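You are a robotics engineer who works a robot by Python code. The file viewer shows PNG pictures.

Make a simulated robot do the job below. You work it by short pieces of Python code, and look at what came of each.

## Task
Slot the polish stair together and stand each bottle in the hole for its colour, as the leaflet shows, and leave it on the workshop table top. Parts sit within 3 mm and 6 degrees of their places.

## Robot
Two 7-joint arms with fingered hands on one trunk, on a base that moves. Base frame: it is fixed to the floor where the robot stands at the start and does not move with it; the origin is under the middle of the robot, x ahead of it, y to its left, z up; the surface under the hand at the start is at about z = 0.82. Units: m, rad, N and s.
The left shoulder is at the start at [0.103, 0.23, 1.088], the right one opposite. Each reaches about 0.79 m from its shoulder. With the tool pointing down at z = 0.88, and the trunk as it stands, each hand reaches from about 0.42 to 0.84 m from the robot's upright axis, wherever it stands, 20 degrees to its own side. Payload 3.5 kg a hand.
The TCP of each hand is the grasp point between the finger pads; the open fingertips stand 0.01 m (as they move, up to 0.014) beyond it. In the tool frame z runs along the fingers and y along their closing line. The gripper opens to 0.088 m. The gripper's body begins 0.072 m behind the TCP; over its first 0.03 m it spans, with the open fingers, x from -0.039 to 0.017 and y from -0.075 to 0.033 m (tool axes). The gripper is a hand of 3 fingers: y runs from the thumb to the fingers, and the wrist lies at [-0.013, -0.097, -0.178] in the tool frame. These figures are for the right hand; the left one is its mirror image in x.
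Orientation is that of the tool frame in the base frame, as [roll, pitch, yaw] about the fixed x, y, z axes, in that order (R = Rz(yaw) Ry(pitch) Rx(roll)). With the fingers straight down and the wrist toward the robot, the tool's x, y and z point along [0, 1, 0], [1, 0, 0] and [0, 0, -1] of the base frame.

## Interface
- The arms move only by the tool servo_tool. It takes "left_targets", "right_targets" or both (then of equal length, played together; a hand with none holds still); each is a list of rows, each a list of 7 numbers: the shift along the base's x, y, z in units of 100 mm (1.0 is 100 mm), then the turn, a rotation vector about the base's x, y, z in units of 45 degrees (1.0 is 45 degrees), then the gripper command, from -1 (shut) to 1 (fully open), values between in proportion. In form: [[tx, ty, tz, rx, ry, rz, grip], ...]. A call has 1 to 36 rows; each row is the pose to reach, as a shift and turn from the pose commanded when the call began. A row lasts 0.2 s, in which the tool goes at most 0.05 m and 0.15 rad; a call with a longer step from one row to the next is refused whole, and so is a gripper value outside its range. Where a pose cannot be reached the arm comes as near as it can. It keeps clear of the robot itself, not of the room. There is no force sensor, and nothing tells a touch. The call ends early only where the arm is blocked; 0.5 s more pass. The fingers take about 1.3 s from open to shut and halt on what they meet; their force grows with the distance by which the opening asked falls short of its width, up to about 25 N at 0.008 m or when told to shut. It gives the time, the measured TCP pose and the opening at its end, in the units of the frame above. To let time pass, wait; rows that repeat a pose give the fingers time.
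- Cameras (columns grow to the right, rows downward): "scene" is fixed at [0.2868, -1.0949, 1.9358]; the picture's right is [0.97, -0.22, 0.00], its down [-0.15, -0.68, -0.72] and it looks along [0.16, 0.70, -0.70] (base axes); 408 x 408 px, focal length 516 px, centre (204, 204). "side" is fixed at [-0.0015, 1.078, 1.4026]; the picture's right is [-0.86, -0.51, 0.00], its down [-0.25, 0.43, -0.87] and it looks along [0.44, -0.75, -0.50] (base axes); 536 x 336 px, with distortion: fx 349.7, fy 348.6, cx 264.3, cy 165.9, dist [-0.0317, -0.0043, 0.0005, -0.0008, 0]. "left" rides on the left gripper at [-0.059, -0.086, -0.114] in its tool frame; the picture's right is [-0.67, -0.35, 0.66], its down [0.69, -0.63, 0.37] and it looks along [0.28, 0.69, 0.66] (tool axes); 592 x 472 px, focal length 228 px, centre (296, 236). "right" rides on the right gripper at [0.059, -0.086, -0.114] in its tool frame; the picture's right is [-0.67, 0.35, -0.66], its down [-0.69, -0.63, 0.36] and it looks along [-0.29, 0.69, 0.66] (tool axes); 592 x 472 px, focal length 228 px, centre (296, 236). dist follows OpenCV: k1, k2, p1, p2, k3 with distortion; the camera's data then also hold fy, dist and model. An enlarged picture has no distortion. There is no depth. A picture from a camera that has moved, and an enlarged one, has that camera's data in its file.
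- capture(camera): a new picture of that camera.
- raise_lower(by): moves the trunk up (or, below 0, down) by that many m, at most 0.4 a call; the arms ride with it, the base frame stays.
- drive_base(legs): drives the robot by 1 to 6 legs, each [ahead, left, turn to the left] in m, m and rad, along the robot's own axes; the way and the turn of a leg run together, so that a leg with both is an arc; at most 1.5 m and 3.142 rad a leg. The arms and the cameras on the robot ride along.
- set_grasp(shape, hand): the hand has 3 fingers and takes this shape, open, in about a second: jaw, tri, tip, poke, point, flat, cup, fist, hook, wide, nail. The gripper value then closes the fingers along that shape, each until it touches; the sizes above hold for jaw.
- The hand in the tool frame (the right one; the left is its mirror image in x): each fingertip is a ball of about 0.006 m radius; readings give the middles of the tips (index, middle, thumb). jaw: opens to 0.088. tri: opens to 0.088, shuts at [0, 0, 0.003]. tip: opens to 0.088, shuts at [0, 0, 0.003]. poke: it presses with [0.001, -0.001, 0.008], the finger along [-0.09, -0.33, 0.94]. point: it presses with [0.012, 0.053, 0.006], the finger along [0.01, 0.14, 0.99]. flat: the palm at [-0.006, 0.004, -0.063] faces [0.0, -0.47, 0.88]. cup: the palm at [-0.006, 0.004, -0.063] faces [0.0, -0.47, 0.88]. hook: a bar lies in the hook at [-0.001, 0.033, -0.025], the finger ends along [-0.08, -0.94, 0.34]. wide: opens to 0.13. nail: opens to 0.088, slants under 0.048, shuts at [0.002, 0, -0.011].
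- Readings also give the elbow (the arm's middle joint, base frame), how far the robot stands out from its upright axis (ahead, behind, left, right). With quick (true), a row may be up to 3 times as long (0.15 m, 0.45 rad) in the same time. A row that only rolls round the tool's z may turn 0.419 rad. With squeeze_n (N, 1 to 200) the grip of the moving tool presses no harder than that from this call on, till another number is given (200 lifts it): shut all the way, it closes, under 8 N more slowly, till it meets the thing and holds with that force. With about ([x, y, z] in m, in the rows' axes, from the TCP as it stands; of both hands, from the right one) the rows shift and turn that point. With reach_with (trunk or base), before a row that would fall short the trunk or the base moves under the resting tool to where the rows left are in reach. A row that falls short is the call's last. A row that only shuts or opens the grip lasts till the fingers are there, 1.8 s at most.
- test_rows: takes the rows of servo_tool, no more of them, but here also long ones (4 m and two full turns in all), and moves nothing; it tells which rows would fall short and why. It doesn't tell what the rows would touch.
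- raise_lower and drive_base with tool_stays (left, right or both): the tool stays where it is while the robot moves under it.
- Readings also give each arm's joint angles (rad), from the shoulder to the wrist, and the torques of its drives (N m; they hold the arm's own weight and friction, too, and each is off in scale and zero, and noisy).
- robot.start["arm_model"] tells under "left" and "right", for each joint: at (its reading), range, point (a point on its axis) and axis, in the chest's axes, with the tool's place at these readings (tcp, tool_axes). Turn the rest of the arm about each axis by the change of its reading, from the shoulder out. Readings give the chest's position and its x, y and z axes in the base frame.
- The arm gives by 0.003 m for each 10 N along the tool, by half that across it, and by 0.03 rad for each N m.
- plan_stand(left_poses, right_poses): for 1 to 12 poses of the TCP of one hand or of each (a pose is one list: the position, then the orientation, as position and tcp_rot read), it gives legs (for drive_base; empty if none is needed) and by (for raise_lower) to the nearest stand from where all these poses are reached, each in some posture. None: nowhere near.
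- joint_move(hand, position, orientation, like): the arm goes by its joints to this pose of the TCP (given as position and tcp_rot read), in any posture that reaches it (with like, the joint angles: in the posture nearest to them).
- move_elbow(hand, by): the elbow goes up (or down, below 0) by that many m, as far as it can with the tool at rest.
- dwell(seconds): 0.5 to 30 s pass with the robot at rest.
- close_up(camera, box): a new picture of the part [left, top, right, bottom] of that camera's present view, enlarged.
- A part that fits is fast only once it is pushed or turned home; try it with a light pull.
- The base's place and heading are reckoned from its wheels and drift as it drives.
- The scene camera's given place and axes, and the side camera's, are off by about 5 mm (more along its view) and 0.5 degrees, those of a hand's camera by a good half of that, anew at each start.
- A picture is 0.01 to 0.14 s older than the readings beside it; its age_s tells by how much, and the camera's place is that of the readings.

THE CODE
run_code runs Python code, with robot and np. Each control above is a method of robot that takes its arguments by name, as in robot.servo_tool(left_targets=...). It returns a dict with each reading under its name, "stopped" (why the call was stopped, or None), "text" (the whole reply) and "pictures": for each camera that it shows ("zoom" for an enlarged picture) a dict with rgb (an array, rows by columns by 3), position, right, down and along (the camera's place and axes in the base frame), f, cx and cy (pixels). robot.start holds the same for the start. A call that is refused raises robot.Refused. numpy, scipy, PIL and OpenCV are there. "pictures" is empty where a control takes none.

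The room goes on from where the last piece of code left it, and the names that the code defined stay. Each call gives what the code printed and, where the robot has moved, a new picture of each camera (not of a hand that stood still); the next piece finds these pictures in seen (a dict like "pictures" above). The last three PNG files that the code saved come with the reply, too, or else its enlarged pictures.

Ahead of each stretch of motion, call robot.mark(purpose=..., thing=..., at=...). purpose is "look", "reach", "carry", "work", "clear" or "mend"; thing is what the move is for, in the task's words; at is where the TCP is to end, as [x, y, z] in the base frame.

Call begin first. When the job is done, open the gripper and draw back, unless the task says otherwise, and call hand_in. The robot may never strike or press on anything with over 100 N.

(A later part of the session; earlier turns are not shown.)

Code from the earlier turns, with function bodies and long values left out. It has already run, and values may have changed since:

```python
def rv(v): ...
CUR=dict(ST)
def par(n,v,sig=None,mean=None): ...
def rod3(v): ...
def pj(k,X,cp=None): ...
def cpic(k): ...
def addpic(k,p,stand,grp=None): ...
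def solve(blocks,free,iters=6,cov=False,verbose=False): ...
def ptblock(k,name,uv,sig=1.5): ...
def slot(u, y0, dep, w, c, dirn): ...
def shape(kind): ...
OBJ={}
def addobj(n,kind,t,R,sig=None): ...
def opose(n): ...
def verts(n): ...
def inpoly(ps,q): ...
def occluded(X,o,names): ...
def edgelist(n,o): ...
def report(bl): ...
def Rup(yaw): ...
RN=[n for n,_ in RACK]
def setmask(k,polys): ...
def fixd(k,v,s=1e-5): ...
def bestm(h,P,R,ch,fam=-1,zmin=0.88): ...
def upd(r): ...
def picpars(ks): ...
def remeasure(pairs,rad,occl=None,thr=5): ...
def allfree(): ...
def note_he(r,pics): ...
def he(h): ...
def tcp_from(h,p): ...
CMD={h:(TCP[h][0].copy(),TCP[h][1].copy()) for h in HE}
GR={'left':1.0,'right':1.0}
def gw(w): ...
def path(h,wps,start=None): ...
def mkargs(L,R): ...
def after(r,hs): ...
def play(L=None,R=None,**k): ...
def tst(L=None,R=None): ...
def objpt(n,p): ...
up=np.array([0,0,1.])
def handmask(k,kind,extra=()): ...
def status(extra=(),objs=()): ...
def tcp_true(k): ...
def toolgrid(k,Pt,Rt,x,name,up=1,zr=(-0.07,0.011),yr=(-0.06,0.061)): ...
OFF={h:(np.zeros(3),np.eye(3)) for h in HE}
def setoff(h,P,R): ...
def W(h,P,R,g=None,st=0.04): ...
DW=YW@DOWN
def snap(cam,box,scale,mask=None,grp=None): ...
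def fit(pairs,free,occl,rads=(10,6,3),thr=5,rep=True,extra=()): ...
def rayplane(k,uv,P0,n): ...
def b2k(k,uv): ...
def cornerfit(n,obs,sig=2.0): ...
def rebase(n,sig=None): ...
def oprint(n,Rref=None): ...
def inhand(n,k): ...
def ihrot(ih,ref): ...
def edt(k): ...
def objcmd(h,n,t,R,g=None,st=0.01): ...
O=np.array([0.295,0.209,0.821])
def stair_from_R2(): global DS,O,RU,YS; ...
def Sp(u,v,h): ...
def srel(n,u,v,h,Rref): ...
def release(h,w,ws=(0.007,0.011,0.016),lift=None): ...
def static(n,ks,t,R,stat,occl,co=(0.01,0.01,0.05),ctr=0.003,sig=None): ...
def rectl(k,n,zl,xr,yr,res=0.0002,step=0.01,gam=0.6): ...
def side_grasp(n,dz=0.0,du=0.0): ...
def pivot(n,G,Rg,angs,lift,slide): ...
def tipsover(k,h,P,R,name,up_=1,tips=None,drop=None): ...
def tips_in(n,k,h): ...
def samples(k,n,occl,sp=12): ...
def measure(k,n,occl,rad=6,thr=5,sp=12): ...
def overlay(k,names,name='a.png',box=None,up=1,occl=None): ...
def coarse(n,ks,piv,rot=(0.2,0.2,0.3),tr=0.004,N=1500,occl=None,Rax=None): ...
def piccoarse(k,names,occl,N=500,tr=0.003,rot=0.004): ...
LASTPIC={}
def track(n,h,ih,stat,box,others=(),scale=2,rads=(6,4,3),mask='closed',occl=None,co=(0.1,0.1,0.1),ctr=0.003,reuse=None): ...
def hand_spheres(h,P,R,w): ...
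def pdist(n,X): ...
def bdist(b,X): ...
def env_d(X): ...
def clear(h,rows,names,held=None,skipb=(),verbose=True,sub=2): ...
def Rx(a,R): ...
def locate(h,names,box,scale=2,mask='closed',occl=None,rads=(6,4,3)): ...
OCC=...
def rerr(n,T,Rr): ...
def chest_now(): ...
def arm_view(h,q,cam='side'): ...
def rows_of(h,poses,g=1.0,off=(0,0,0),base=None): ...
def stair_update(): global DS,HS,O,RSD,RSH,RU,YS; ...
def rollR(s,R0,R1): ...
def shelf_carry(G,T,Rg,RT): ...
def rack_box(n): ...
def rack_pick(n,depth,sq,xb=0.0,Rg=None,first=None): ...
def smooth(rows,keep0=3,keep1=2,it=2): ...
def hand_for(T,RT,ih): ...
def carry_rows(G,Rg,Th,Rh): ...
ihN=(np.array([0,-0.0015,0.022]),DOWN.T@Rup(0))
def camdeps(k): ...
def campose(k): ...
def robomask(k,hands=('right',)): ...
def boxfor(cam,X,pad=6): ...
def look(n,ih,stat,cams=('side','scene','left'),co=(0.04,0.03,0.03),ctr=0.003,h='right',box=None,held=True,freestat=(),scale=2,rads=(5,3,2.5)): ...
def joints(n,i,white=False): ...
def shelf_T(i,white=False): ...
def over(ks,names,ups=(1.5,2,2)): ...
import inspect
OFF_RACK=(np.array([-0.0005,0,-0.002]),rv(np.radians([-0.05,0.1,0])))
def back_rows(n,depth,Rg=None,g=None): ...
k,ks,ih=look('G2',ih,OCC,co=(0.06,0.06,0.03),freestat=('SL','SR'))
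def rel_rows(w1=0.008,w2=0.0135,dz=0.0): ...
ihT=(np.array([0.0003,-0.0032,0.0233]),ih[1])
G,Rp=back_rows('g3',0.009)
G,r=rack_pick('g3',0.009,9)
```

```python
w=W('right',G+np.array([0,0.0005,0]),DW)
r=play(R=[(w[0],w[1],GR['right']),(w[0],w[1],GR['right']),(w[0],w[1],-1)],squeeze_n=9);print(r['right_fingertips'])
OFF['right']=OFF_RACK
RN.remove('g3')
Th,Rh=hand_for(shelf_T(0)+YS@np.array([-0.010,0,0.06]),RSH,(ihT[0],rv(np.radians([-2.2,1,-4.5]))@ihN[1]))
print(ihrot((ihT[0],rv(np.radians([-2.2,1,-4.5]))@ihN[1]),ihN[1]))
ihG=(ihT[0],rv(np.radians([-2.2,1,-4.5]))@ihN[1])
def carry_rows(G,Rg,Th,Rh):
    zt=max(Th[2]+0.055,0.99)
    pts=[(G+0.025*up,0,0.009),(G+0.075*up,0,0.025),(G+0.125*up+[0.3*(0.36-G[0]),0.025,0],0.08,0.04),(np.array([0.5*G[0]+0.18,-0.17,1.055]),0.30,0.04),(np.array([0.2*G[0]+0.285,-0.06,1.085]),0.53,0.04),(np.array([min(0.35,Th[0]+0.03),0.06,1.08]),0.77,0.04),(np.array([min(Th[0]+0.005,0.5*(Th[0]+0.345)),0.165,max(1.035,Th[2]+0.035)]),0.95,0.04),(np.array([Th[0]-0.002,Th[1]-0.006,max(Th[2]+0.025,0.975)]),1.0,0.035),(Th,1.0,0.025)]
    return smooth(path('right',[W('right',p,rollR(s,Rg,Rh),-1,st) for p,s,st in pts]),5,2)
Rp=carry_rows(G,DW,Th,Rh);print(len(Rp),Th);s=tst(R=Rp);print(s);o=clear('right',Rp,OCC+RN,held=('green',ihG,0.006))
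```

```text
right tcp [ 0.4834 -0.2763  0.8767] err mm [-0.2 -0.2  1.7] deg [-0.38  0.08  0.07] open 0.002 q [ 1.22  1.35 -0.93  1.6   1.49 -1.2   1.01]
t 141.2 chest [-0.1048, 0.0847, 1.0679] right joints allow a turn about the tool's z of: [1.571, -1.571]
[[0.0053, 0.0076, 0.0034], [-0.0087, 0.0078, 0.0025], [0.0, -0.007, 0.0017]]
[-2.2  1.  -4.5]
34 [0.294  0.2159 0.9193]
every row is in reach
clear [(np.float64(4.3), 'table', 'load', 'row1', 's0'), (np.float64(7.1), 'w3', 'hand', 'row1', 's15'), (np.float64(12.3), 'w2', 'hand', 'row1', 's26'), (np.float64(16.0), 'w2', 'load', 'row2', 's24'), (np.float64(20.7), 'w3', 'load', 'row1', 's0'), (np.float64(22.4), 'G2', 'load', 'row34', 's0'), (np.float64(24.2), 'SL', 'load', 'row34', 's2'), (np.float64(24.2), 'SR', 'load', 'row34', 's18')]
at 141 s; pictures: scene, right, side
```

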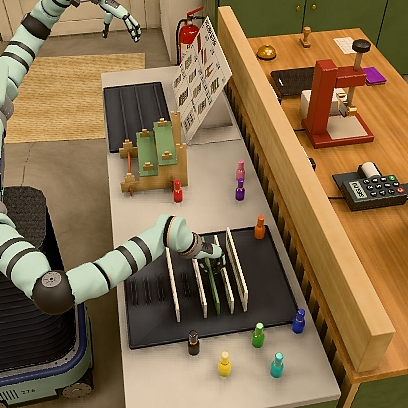

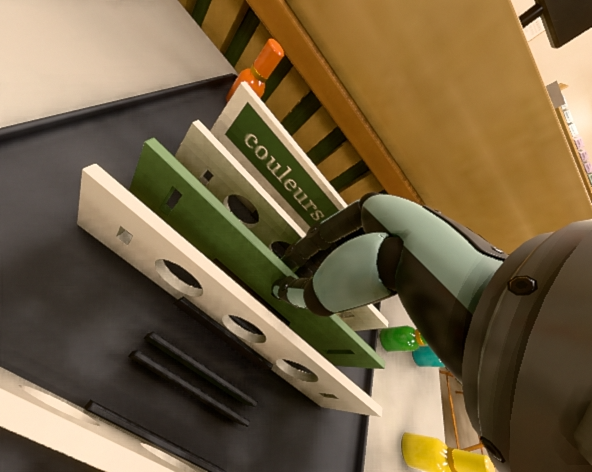

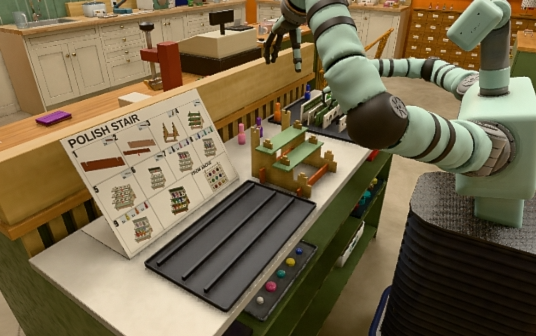

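```python
robot.mark(purpose='carry',thing='third green shelf',at=[float(x) for x in hand_for(shelf_T(0),RSH,ihG)[0]])
r=play(R=Rp);print(r['right_fingertips'])
addobj('G1','green',shelf_T(0),RSH);OBJ['G1']['Rref']=RSH;LASTPIC.pop('right',None)
k,ks,ih=look('G1',ihG,OCC,co=(0.12,0.12,0.1),ctr=0.004);joints('G1',0)
over([k]+ks,['G1']+OCC)
```

```text
right tcp [0.2939 0.218  0.9164] err mm [ 0.5  2.1 -0.9] deg [0.15 0.22 0.02] open 0.0023 q [ 1.94  0.05 -1.51  1.77  1.61 -2.34 -0.06]
t 149.1 chest [-0.1061, 0.0877, 1.0684] right joints allow a turn about the tool's z of: [3.491, -0.175]
[[0.0056, 0.0058, 0.0025], [-0.0087, 0.0078, 0.0025], [0.0, -0.007, 0.0017]]
coarse [-1.3  0.6 -1.4] [ 3.3 -1.1 -2.7] 0.25
ri:G1 118 0.43 1.00; ri:SR 94 0.29 0.94; ri:SL 64 0.19 0.95; si:G1 91 0.20 0.92; si:SR 70 0.22 0.99; si:SL 129 0.27 0.97; sc:G1 123 0.30 0.94; sc:SR 95 0.33 0.97; sc:SL 77 0.27 0.97; le:G1 159 0.21 0.97; le:SR 54 0.43 0.94; le:SL 51 0.23 0.96;
inhand [ 1.7 -2.  21.9] [-1.09  3.7  -0.97] pic [-1.9  0.9  0.7 -0.3  3.2  0.8] sd [0.06 0.07 0.08]
  SL mortise du -9.80 dv 1.03 above seat 61.27
  SR mortise du -17.79 dv 1.93 above seat 50.34
  rot [ 3.67 -0.51 -2.71]
at 149 s; pictures: scene, right, side, a.png, b.png, c.png
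```

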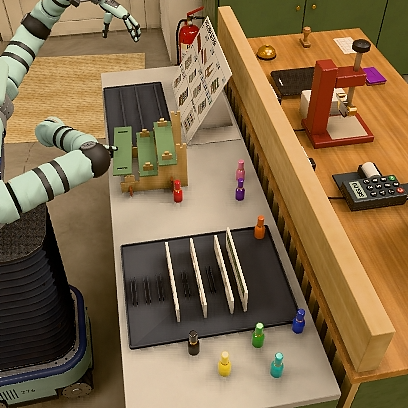

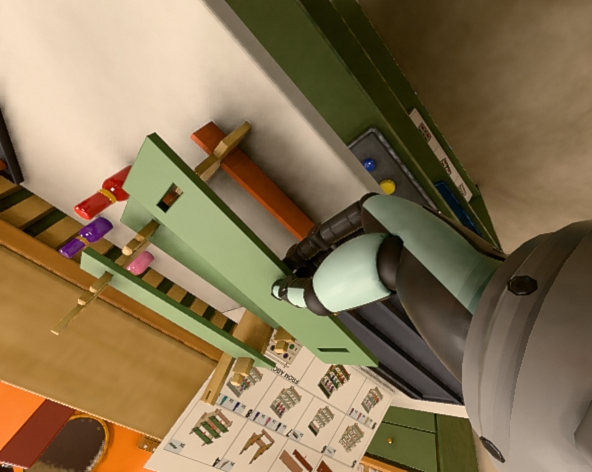

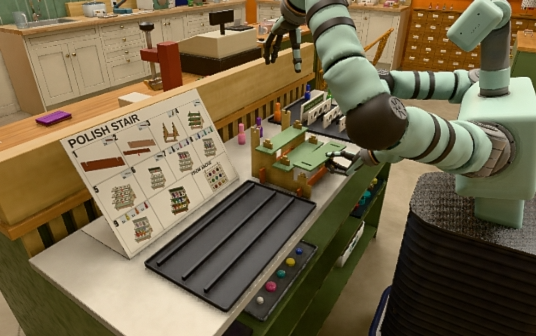

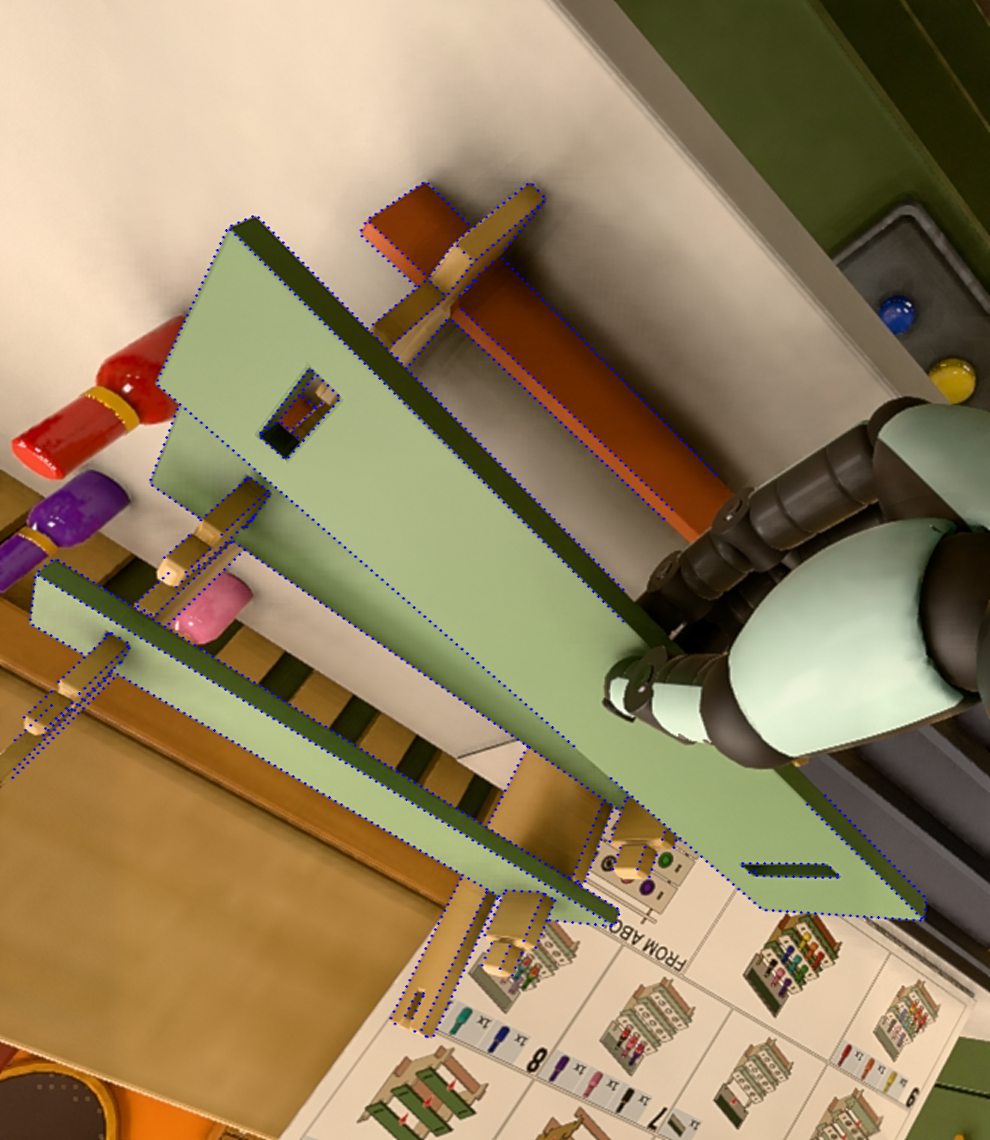

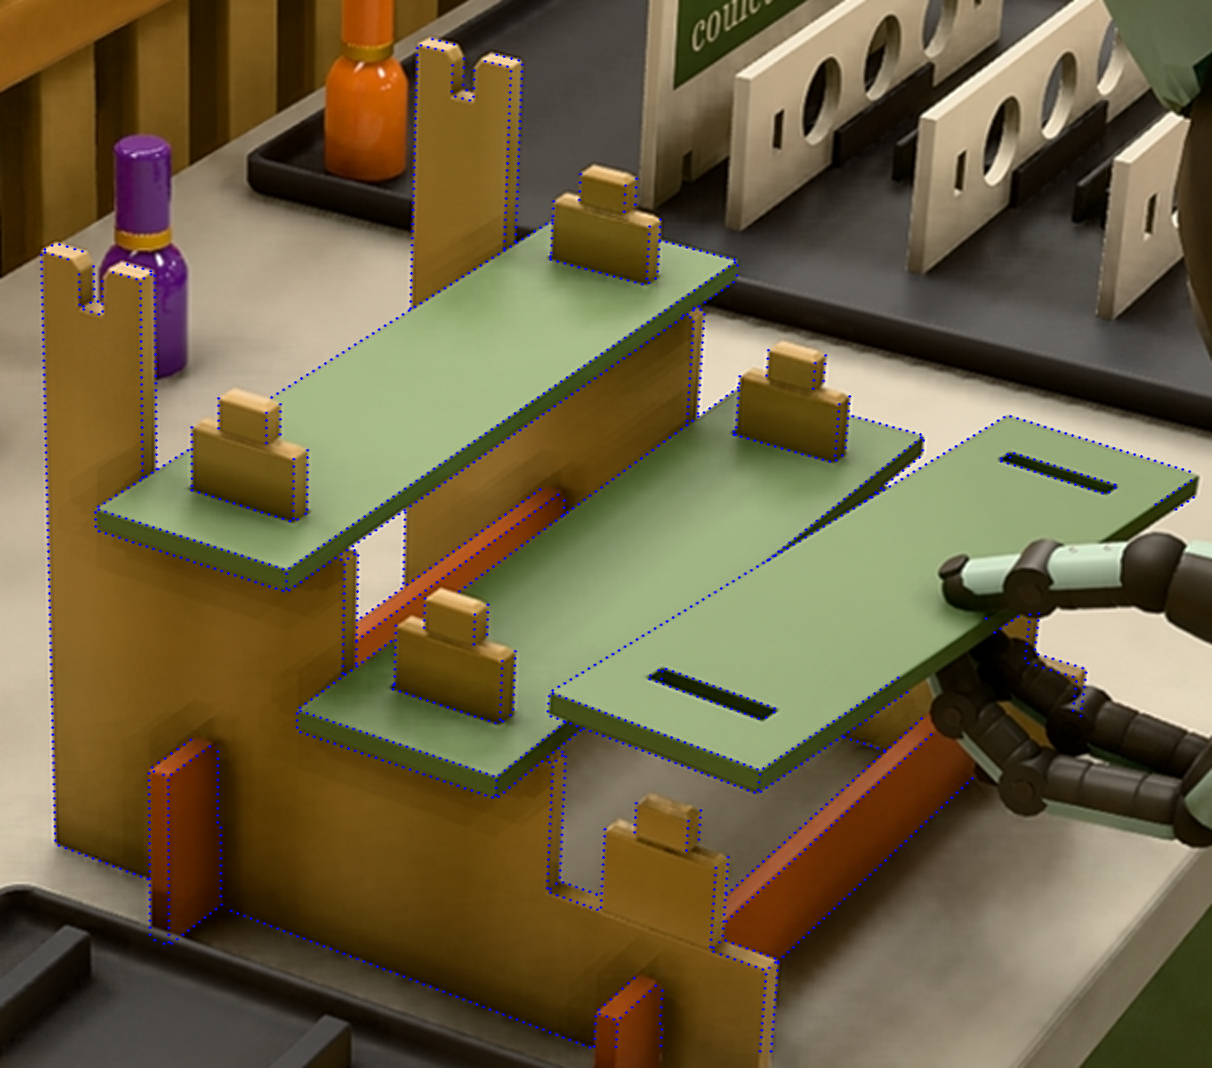

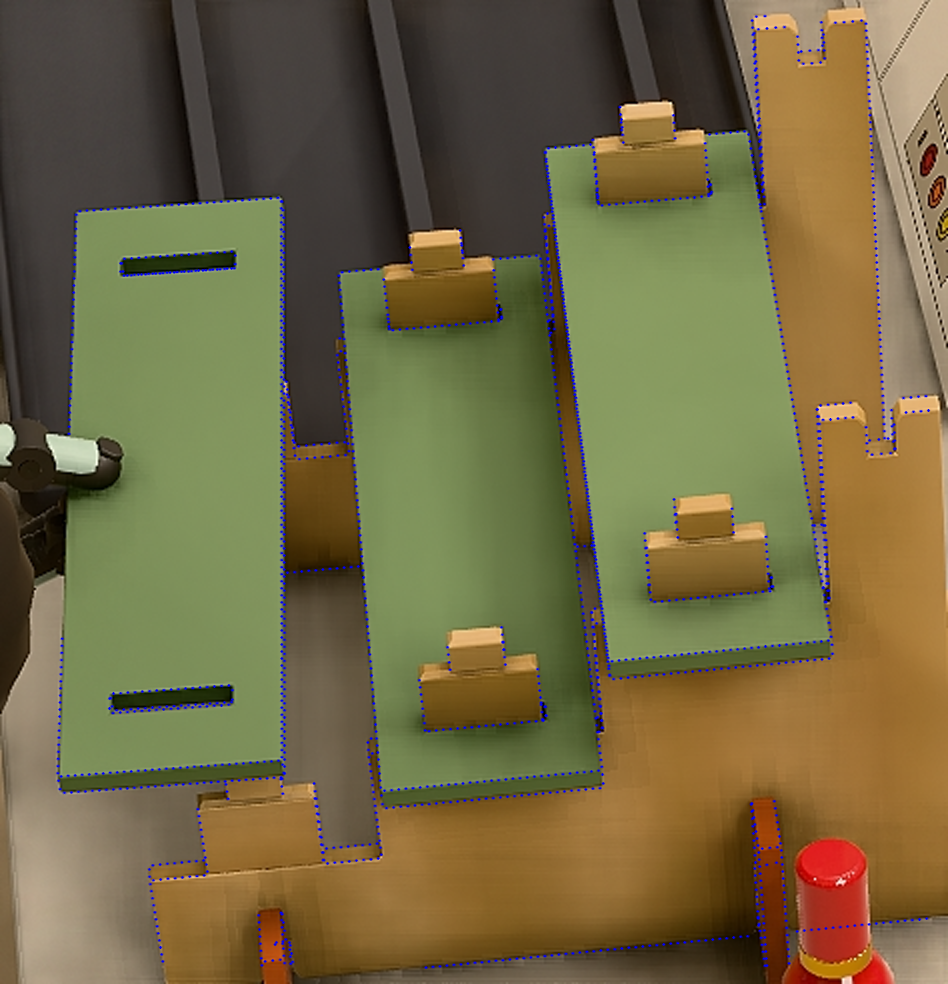

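```python
Rp=path('right',[objcmd('right','G1',shelf_T(0)+YS@np.array([-0.002,0,0.048]),RSH,-1,0.008),objcmd('right','G1',shelf_T(0)+YS@np.array([-0.0005,0,0.040]),RSH,-1,0.008)])
print(len(Rp),tst(R=Rp));o=clear('right',Rp,OCC,held=('green',ih,0.006))
Pf=objcmd('right','G1',shelf_T(0)+0.005*up,RSH,-1,0.008);o=clear('right',[Pf[:3]],OCC,held=(None,ih,0.006),sub=0);print(tst(R=[Pf[:3]]))
r=play(R=Rp)
k,ks,ih=look('G1',ih,OCC);J=joints('G1',0)
```

```text
4 every row is in reach
clear [(np.float64(1.6), 'G2', 'load', 'row4', 's0'), (np.float64(7.1), 'SL', 'load', 'row4', 's2'), (np.float64(7.6), 'SR', 'load', 'row4', 's18')]
clear [(np.float64(10.0), 'R1', 'hand', 'row1', 's0'), (np.float64(11.2), 'table', 'hand', 'row1', 's7')]
every row is in reach
right tcp [0.3073 0.2129 0.9038] err mm [0.8 0.7 2. ] deg [-0.21 -0.18  0.05] open 0.0011 q [ 1.89  0.08 -1.53  1.76  1.54 -2.3  -0.2 ]
t 150.4 chest [-0.1059, 0.0877, 1.0684] right joints allow a turn about the tool's z of: [3.491, -0.349]
coarse [-0.  -0.1  0. ] [0.3 0.2 0.4] 0.25
ri:G1 105 0.33 0.97; ri:SR 104 0.28 0.92; ri:SL 76 0.21 0.96; si:G1 98 0.23 0.93; si:SR 71 0.22 1.00; si:SL 124 0.25 0.99; sc:G1 115 0.25 1.00; sc:SR 93 0.28 0.95; sc:SL 68 0.28 0.97; le:G1 161 0.26 0.89; le:SR 57 0.43 0.91; le:SL 53 0.28 0.92;
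inhand [ 1.7 -1.9 22. ] [-1.07  3.34 -0.78] pic [-2.   1.   0.4  0.8  2.8  0.8] sd [0.06 0.07 0.08]
  SL mortise du -0.58 dv -1.34 above seat 42.85
  SR mortise du 0.64 dv -1.00 above seat 42.99
  rot [-0.05 -0.46  0.42]
at 150 s; pictures: scene, right, side, 783_zoom.png, 784_zoom.png, 785_zoom.png
```

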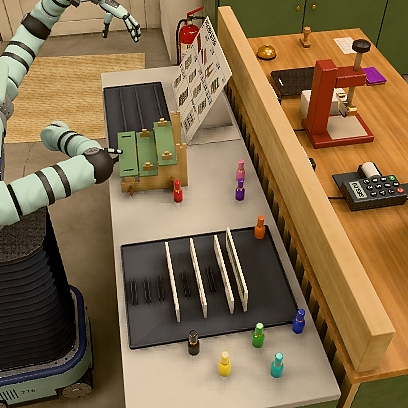

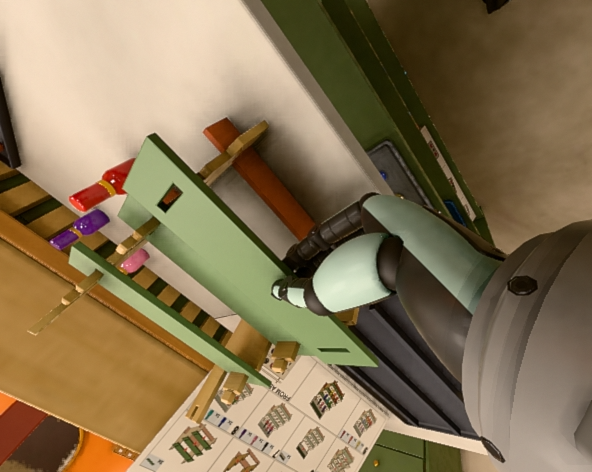

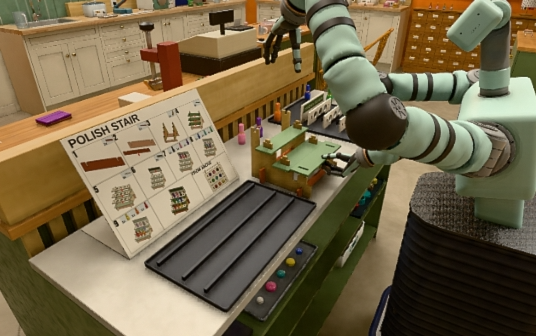

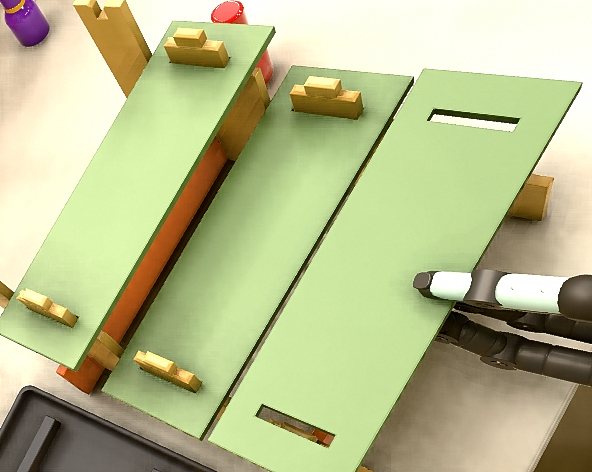

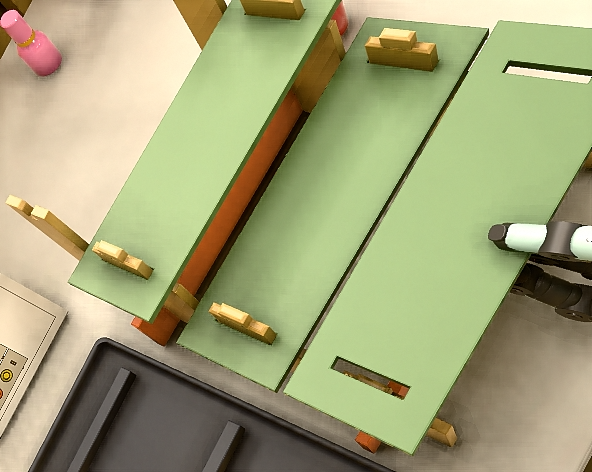

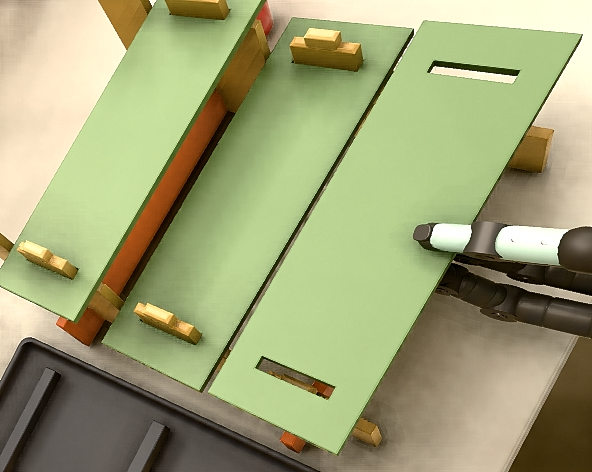

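```python
Rp=path('right',[objcmd('right','G1',shelf_T(0)+YS@np.array([0,0,0.038]),RSH,-1,0.01),objcmd('right','G1',shelf_T(0)+YS@np.array([0,0,0.0275]),RSH,-1,0.004)])
r=play(R=Rp)
k,ks,ih=look('G1',ih,OCC);J=joints('G1',0)
```

```text
right tcp [0.3058 0.2147 0.8874] err mm [-0.7  1.2  0.8] deg [-0.15 -0.16 -0.01] open 0.0003 q [ 1.86  0.06 -1.55  1.74  1.5  -2.28 -0.2 ]
t 151.4 chest [-0.1059, 0.0877, 1.0684] right joints allow a turn about the tool's z of: [3.491, -0.349]
coarse [-0.3  0.3  4.3] [-2.1 -0.9  2.2] 0.44
ri:G1 69 1.11 0.52; ri:SR 83 0.67 0.81; ri:SL 86 0.34 0.95; si:G1 72 0.48 0.75; si:SR 69 0.45 1.00; si:SL 119 0.48 0.97; sc:G1 88 0.93 0.64; sc:SR 88 0.45 0.98; sc:SL 70 0.31 0.99; le:G1 153 0.53 0.85; le:SR 59 0.50 0.90; le:SL 55 0.73 0.76;
inhand [ 0.  -7.2 21.7] [ 0.22  1.06 -3.03] pic [-0.2 -0.2 -0.3 -0.4  3.4 -2.2] sd [0.07 0.09 0.1 ]
  SL mortise du -2.85 dv 0.12 above seat 27.56
  SR mortise du 3.00 dv 0.70 above seat 34.27
  rot [-2.24 -1.31  2.01]
at 151 s; pictures: scene, right, side, 802_zoom.png, 803_zoom.png, 804_zoom.png
```

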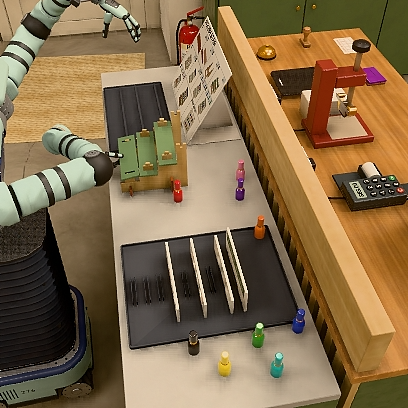

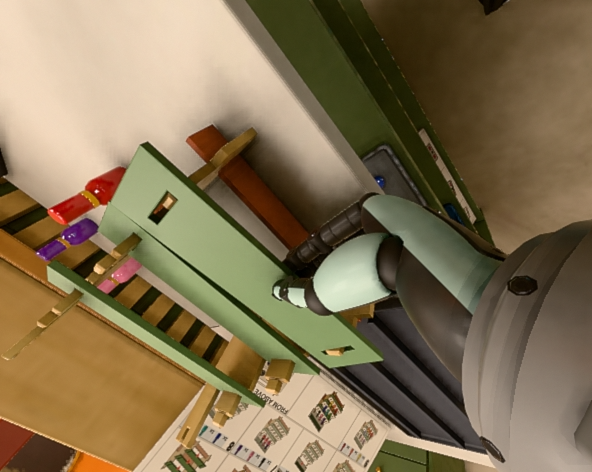

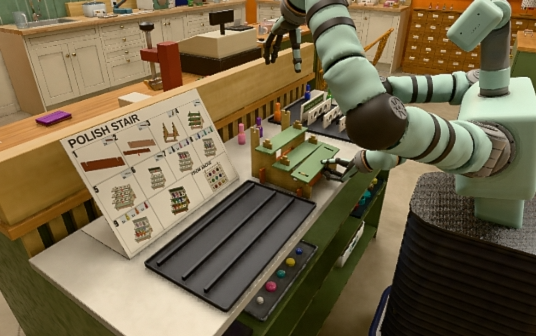

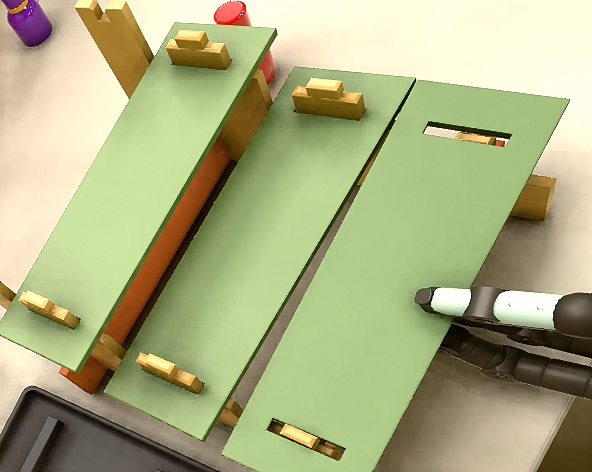

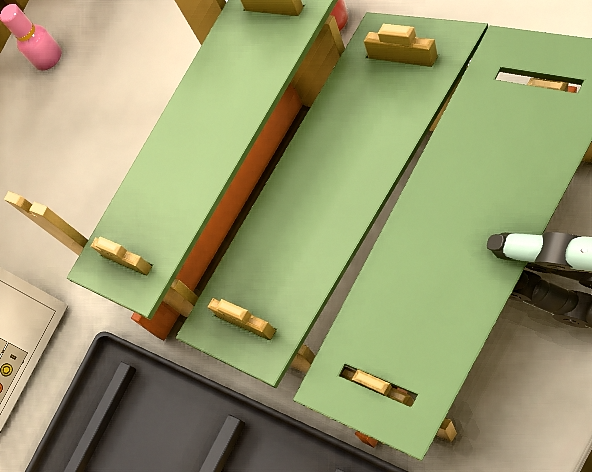

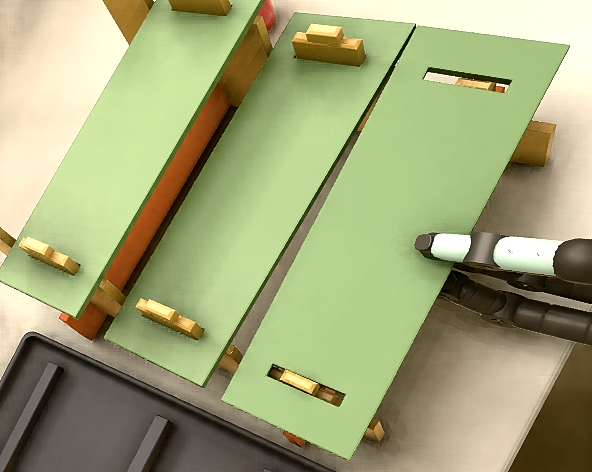

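```python
for it in range(2):
    k,ks,ih=look('G1',ih,OCC,co=(0.1,0.1,0.06),ctr=0.003,freestat=('SL','SR','G2','G3','R1','R2'),rads=(6,4,3,2.5));J=joints('G1',0)
stair_update();joints('G2',1);joints('G3',2);print(CUR['right_fingertips'])
over([k]+ks,['G1']+OCC)
```

```text
coarse [-0.1  0.1  0.3] [-0.1 -0.6 -0. ] 0.33
ri:G1 79 0.51 0.84; ri:SR 90 0.36 0.92; ri:SL 88 0.25 0.95; si:G1 66 0.81 0.77; si:SR 69 0.17 0.99; si:SL 120 0.21 0.98; sc:G1 84 0.66 0.65; sc:SR 89 0.31 0.98; sc:SL 71 0.26 0.99; le:G1 153 0.56 0.90; le:SR 58 0.42 0.98; le:SL 53 0.40 0.94;
inhand [-0.4 -7.4 22. ] [ 1.    1.31 -3.23] pic [-0.4 -0.3 -0.3 -1.   3.   0.8] sd [0.21 0.29 0.15]
  SL mortise du -2.82 dv 0.01 above seat 27.44
  SR mortise du 2.75 dv 1.05 above seat 34.67
  rot [-2.45 -2.12  1.94]
coarse [-0.1  0.3  0.2] [ 0.   0.1 -0.1] 0.32
ri:G1 79 0.47 0.85; ri:SR 88 0.32 0.91; ri:SL 88 0.24 0.95; si:G1 66 0.86 0.77; si:SR 70 0.16 0.99; si:SL 120 0.20 0.98; sc:G1 84 0.64 0.67; sc:SR 88 0.29 0.99; sc:SL 71 0.27 0.99; le:G1 153 0.57 0.88; le:SR 58 0.40 0.98; le:SL 54 0.41 0.94;
inhand [-0.4 -7.4 22. ] [ 1.02  1.3  -3.23] pic [-0.5 -0.2 -0.4 -1.1  2.6  0.7] sd [0.21 0.29 0.15]
  SL mortise du -2.81 dv 0.01 above seat 27.42
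  SR mortise du 2.73 dv 1.06 above seat 34.58
  rot [-2.45 -2.16  1.93]
O [0.2971 0.2161 0.8204] -4.6383295365462915 span 0.17058171167758437
  SL mortise du 0.47 dv -0.32 above seat -0.05
  SR mortise du 0.50 dv 0.20 above seat -0.27
  rot [0.   0.12 0.01]
  SL mortise du 0.56 dv -0.46 above seat 0.12
  SR mortise du 0.55 dv -0.18 above seat -0.05
  rot [-0.01 -0.04 -0.  ]
[[0.0038, 0.0059, 0.0044], [-0.0087, 0.0078, 0.0025], [-0.0007, -0.007, 0.003]]
at 151 s; pictures: a.png, b.png, c.png
```

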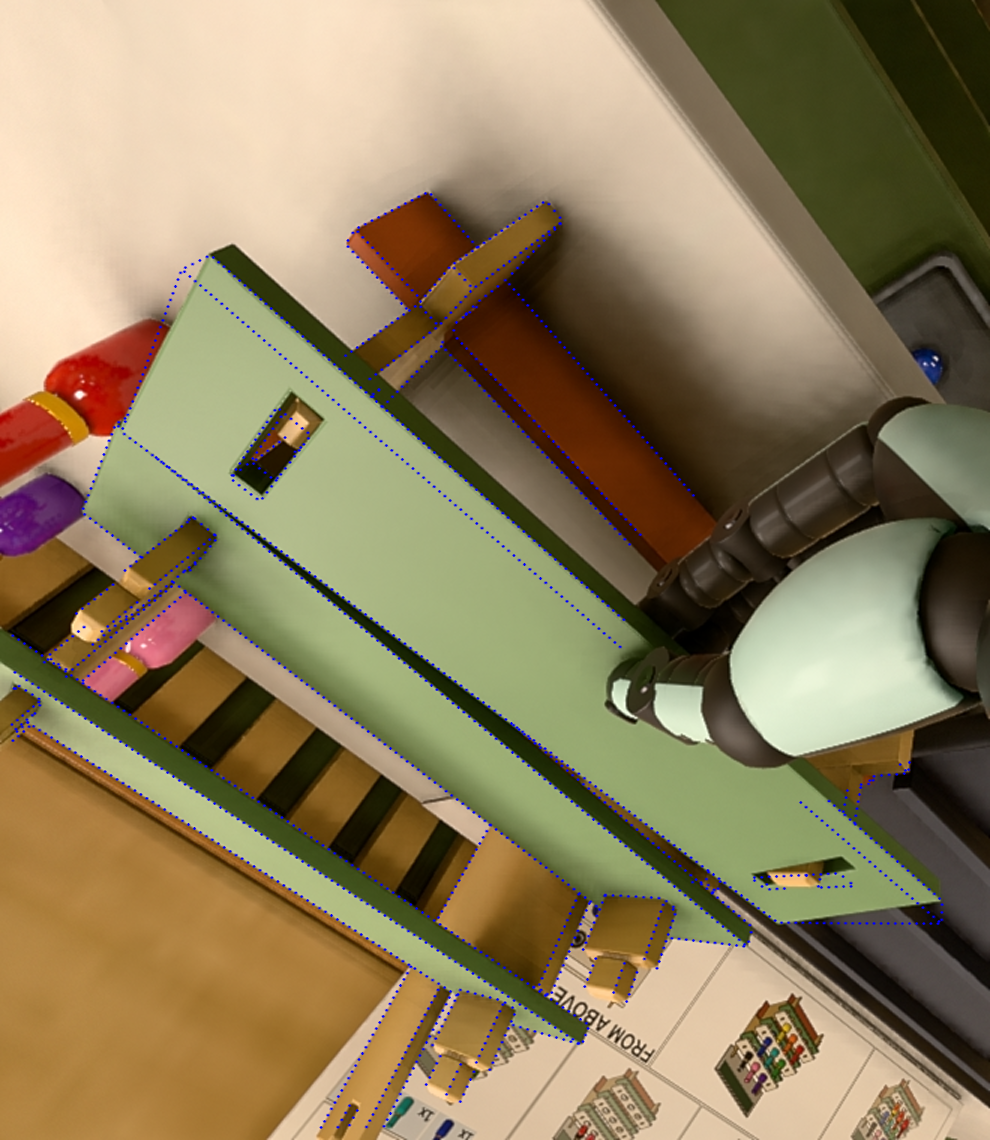

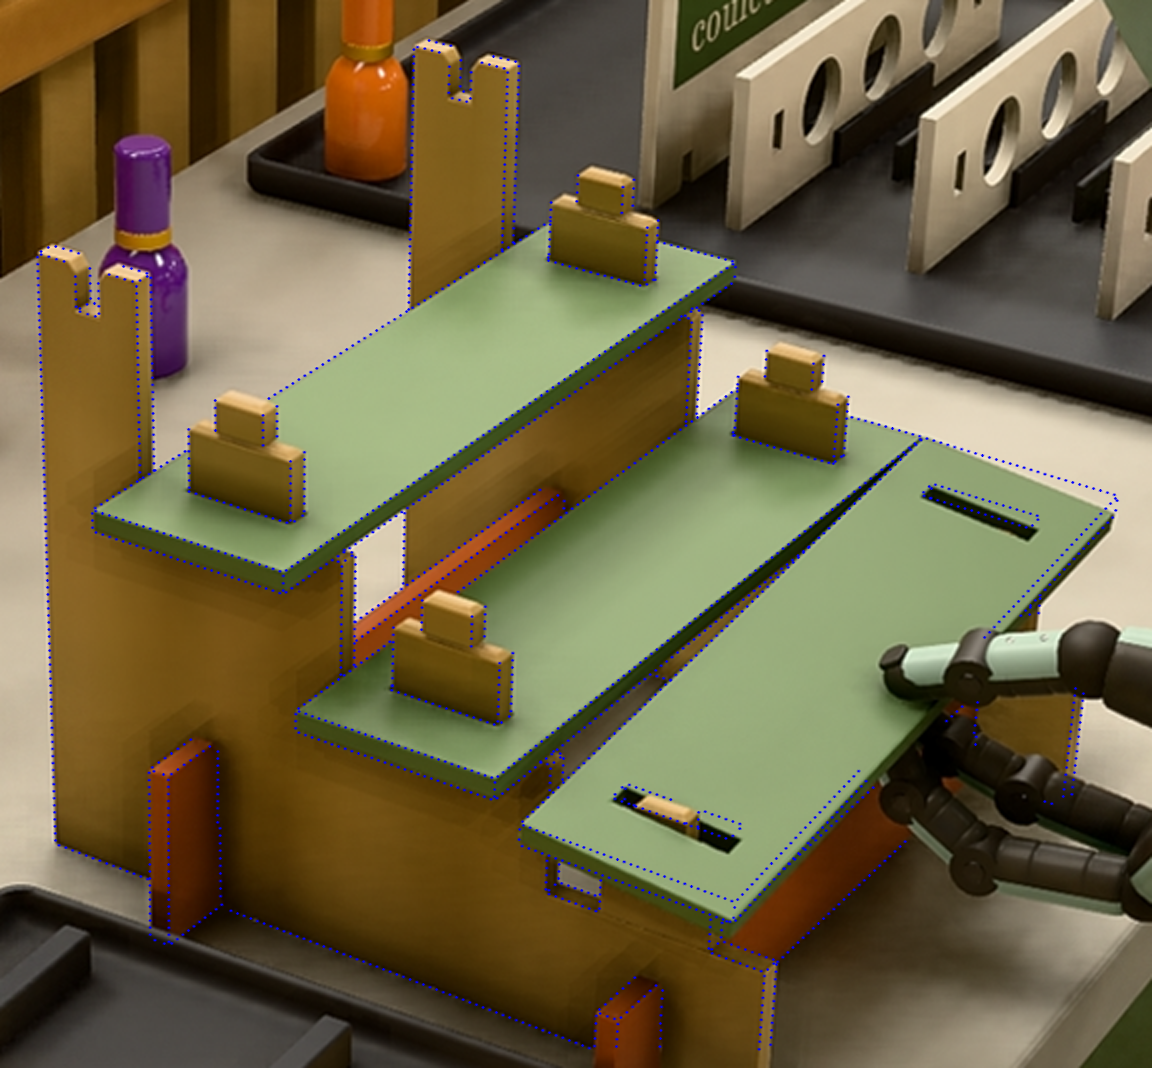

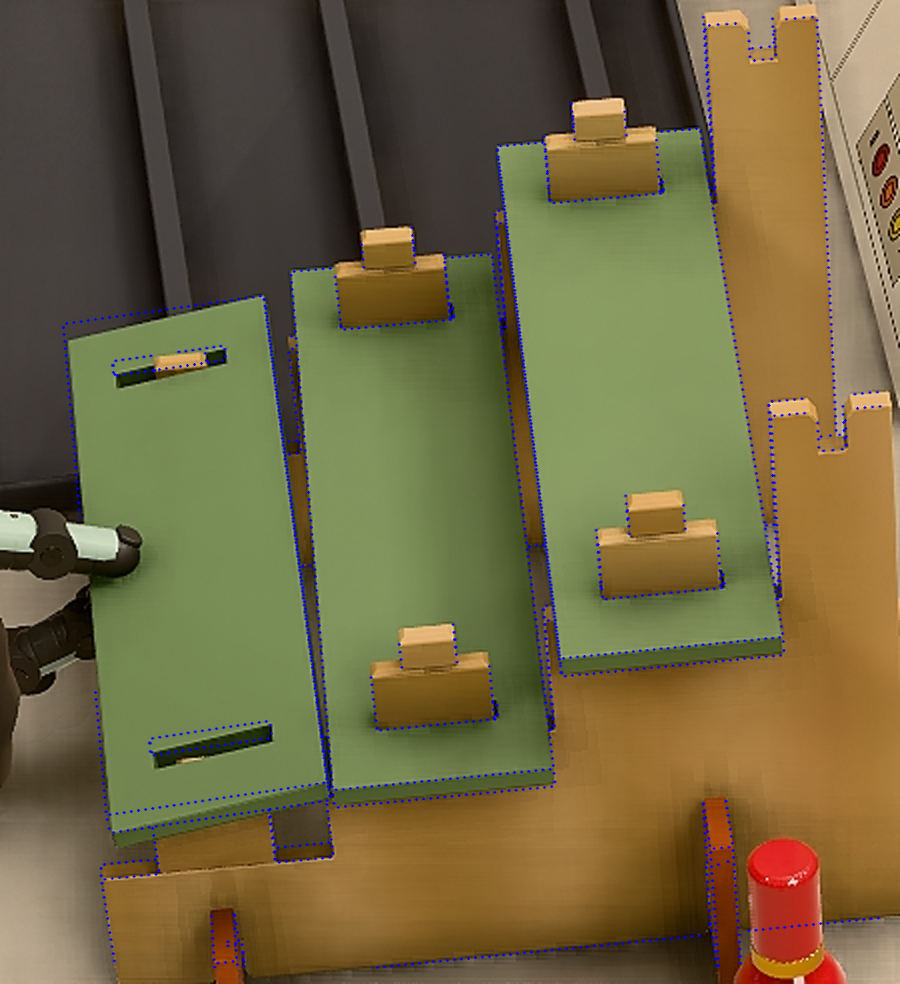

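```python
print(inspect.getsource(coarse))
ih2=(ih[0]+np.array([0,0.002,0]),rv(np.radians([6,0,0]))@ih[1])
k,ks,ih=look('G1',ih2,OCC,co=(0.08,0.08,0.04),ctr=0.003,rads=(6,4,3,2.5));J=joints('G1',0)
over([k]+ks,['G1']+OCC)
```

```text
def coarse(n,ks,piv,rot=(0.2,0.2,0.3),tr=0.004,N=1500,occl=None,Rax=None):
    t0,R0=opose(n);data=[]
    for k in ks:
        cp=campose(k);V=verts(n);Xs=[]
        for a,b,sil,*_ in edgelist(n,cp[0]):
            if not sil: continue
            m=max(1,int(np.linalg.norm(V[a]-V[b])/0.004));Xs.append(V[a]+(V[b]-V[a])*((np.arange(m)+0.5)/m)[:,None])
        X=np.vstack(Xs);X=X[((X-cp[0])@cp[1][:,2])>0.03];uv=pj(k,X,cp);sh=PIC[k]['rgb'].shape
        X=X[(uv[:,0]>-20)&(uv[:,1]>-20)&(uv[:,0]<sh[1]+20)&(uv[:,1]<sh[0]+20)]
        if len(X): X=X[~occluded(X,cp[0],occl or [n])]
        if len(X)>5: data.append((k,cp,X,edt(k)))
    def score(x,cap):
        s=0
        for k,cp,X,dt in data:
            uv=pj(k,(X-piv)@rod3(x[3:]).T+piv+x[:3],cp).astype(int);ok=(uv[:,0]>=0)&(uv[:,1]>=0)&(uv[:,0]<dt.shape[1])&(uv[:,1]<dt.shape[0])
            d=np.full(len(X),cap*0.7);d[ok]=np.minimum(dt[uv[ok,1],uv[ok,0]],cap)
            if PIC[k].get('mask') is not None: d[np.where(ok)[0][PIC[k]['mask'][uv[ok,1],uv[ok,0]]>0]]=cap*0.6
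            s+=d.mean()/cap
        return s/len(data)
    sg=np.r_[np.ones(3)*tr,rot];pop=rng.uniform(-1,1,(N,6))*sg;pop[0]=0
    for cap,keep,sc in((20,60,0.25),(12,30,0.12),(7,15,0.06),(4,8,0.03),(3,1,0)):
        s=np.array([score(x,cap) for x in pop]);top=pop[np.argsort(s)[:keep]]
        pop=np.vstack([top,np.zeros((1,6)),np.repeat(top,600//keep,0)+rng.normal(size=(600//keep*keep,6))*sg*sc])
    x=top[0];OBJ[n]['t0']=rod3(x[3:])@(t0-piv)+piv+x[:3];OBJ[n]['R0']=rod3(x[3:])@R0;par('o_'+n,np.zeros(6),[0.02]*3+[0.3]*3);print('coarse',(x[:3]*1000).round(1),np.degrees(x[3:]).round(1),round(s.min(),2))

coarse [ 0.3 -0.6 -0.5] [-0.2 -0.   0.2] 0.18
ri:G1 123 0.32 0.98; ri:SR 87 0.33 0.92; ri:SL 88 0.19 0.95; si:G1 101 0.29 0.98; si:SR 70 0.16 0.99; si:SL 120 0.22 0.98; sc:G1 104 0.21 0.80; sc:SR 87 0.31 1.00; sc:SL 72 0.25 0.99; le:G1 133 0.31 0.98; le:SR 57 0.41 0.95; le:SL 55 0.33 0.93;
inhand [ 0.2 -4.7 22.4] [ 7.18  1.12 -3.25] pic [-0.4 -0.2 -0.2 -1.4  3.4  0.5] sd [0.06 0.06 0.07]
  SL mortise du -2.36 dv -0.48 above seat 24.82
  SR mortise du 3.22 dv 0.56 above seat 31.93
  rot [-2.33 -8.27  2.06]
at 151 s; pictures: a.png, b.png, c.png
```

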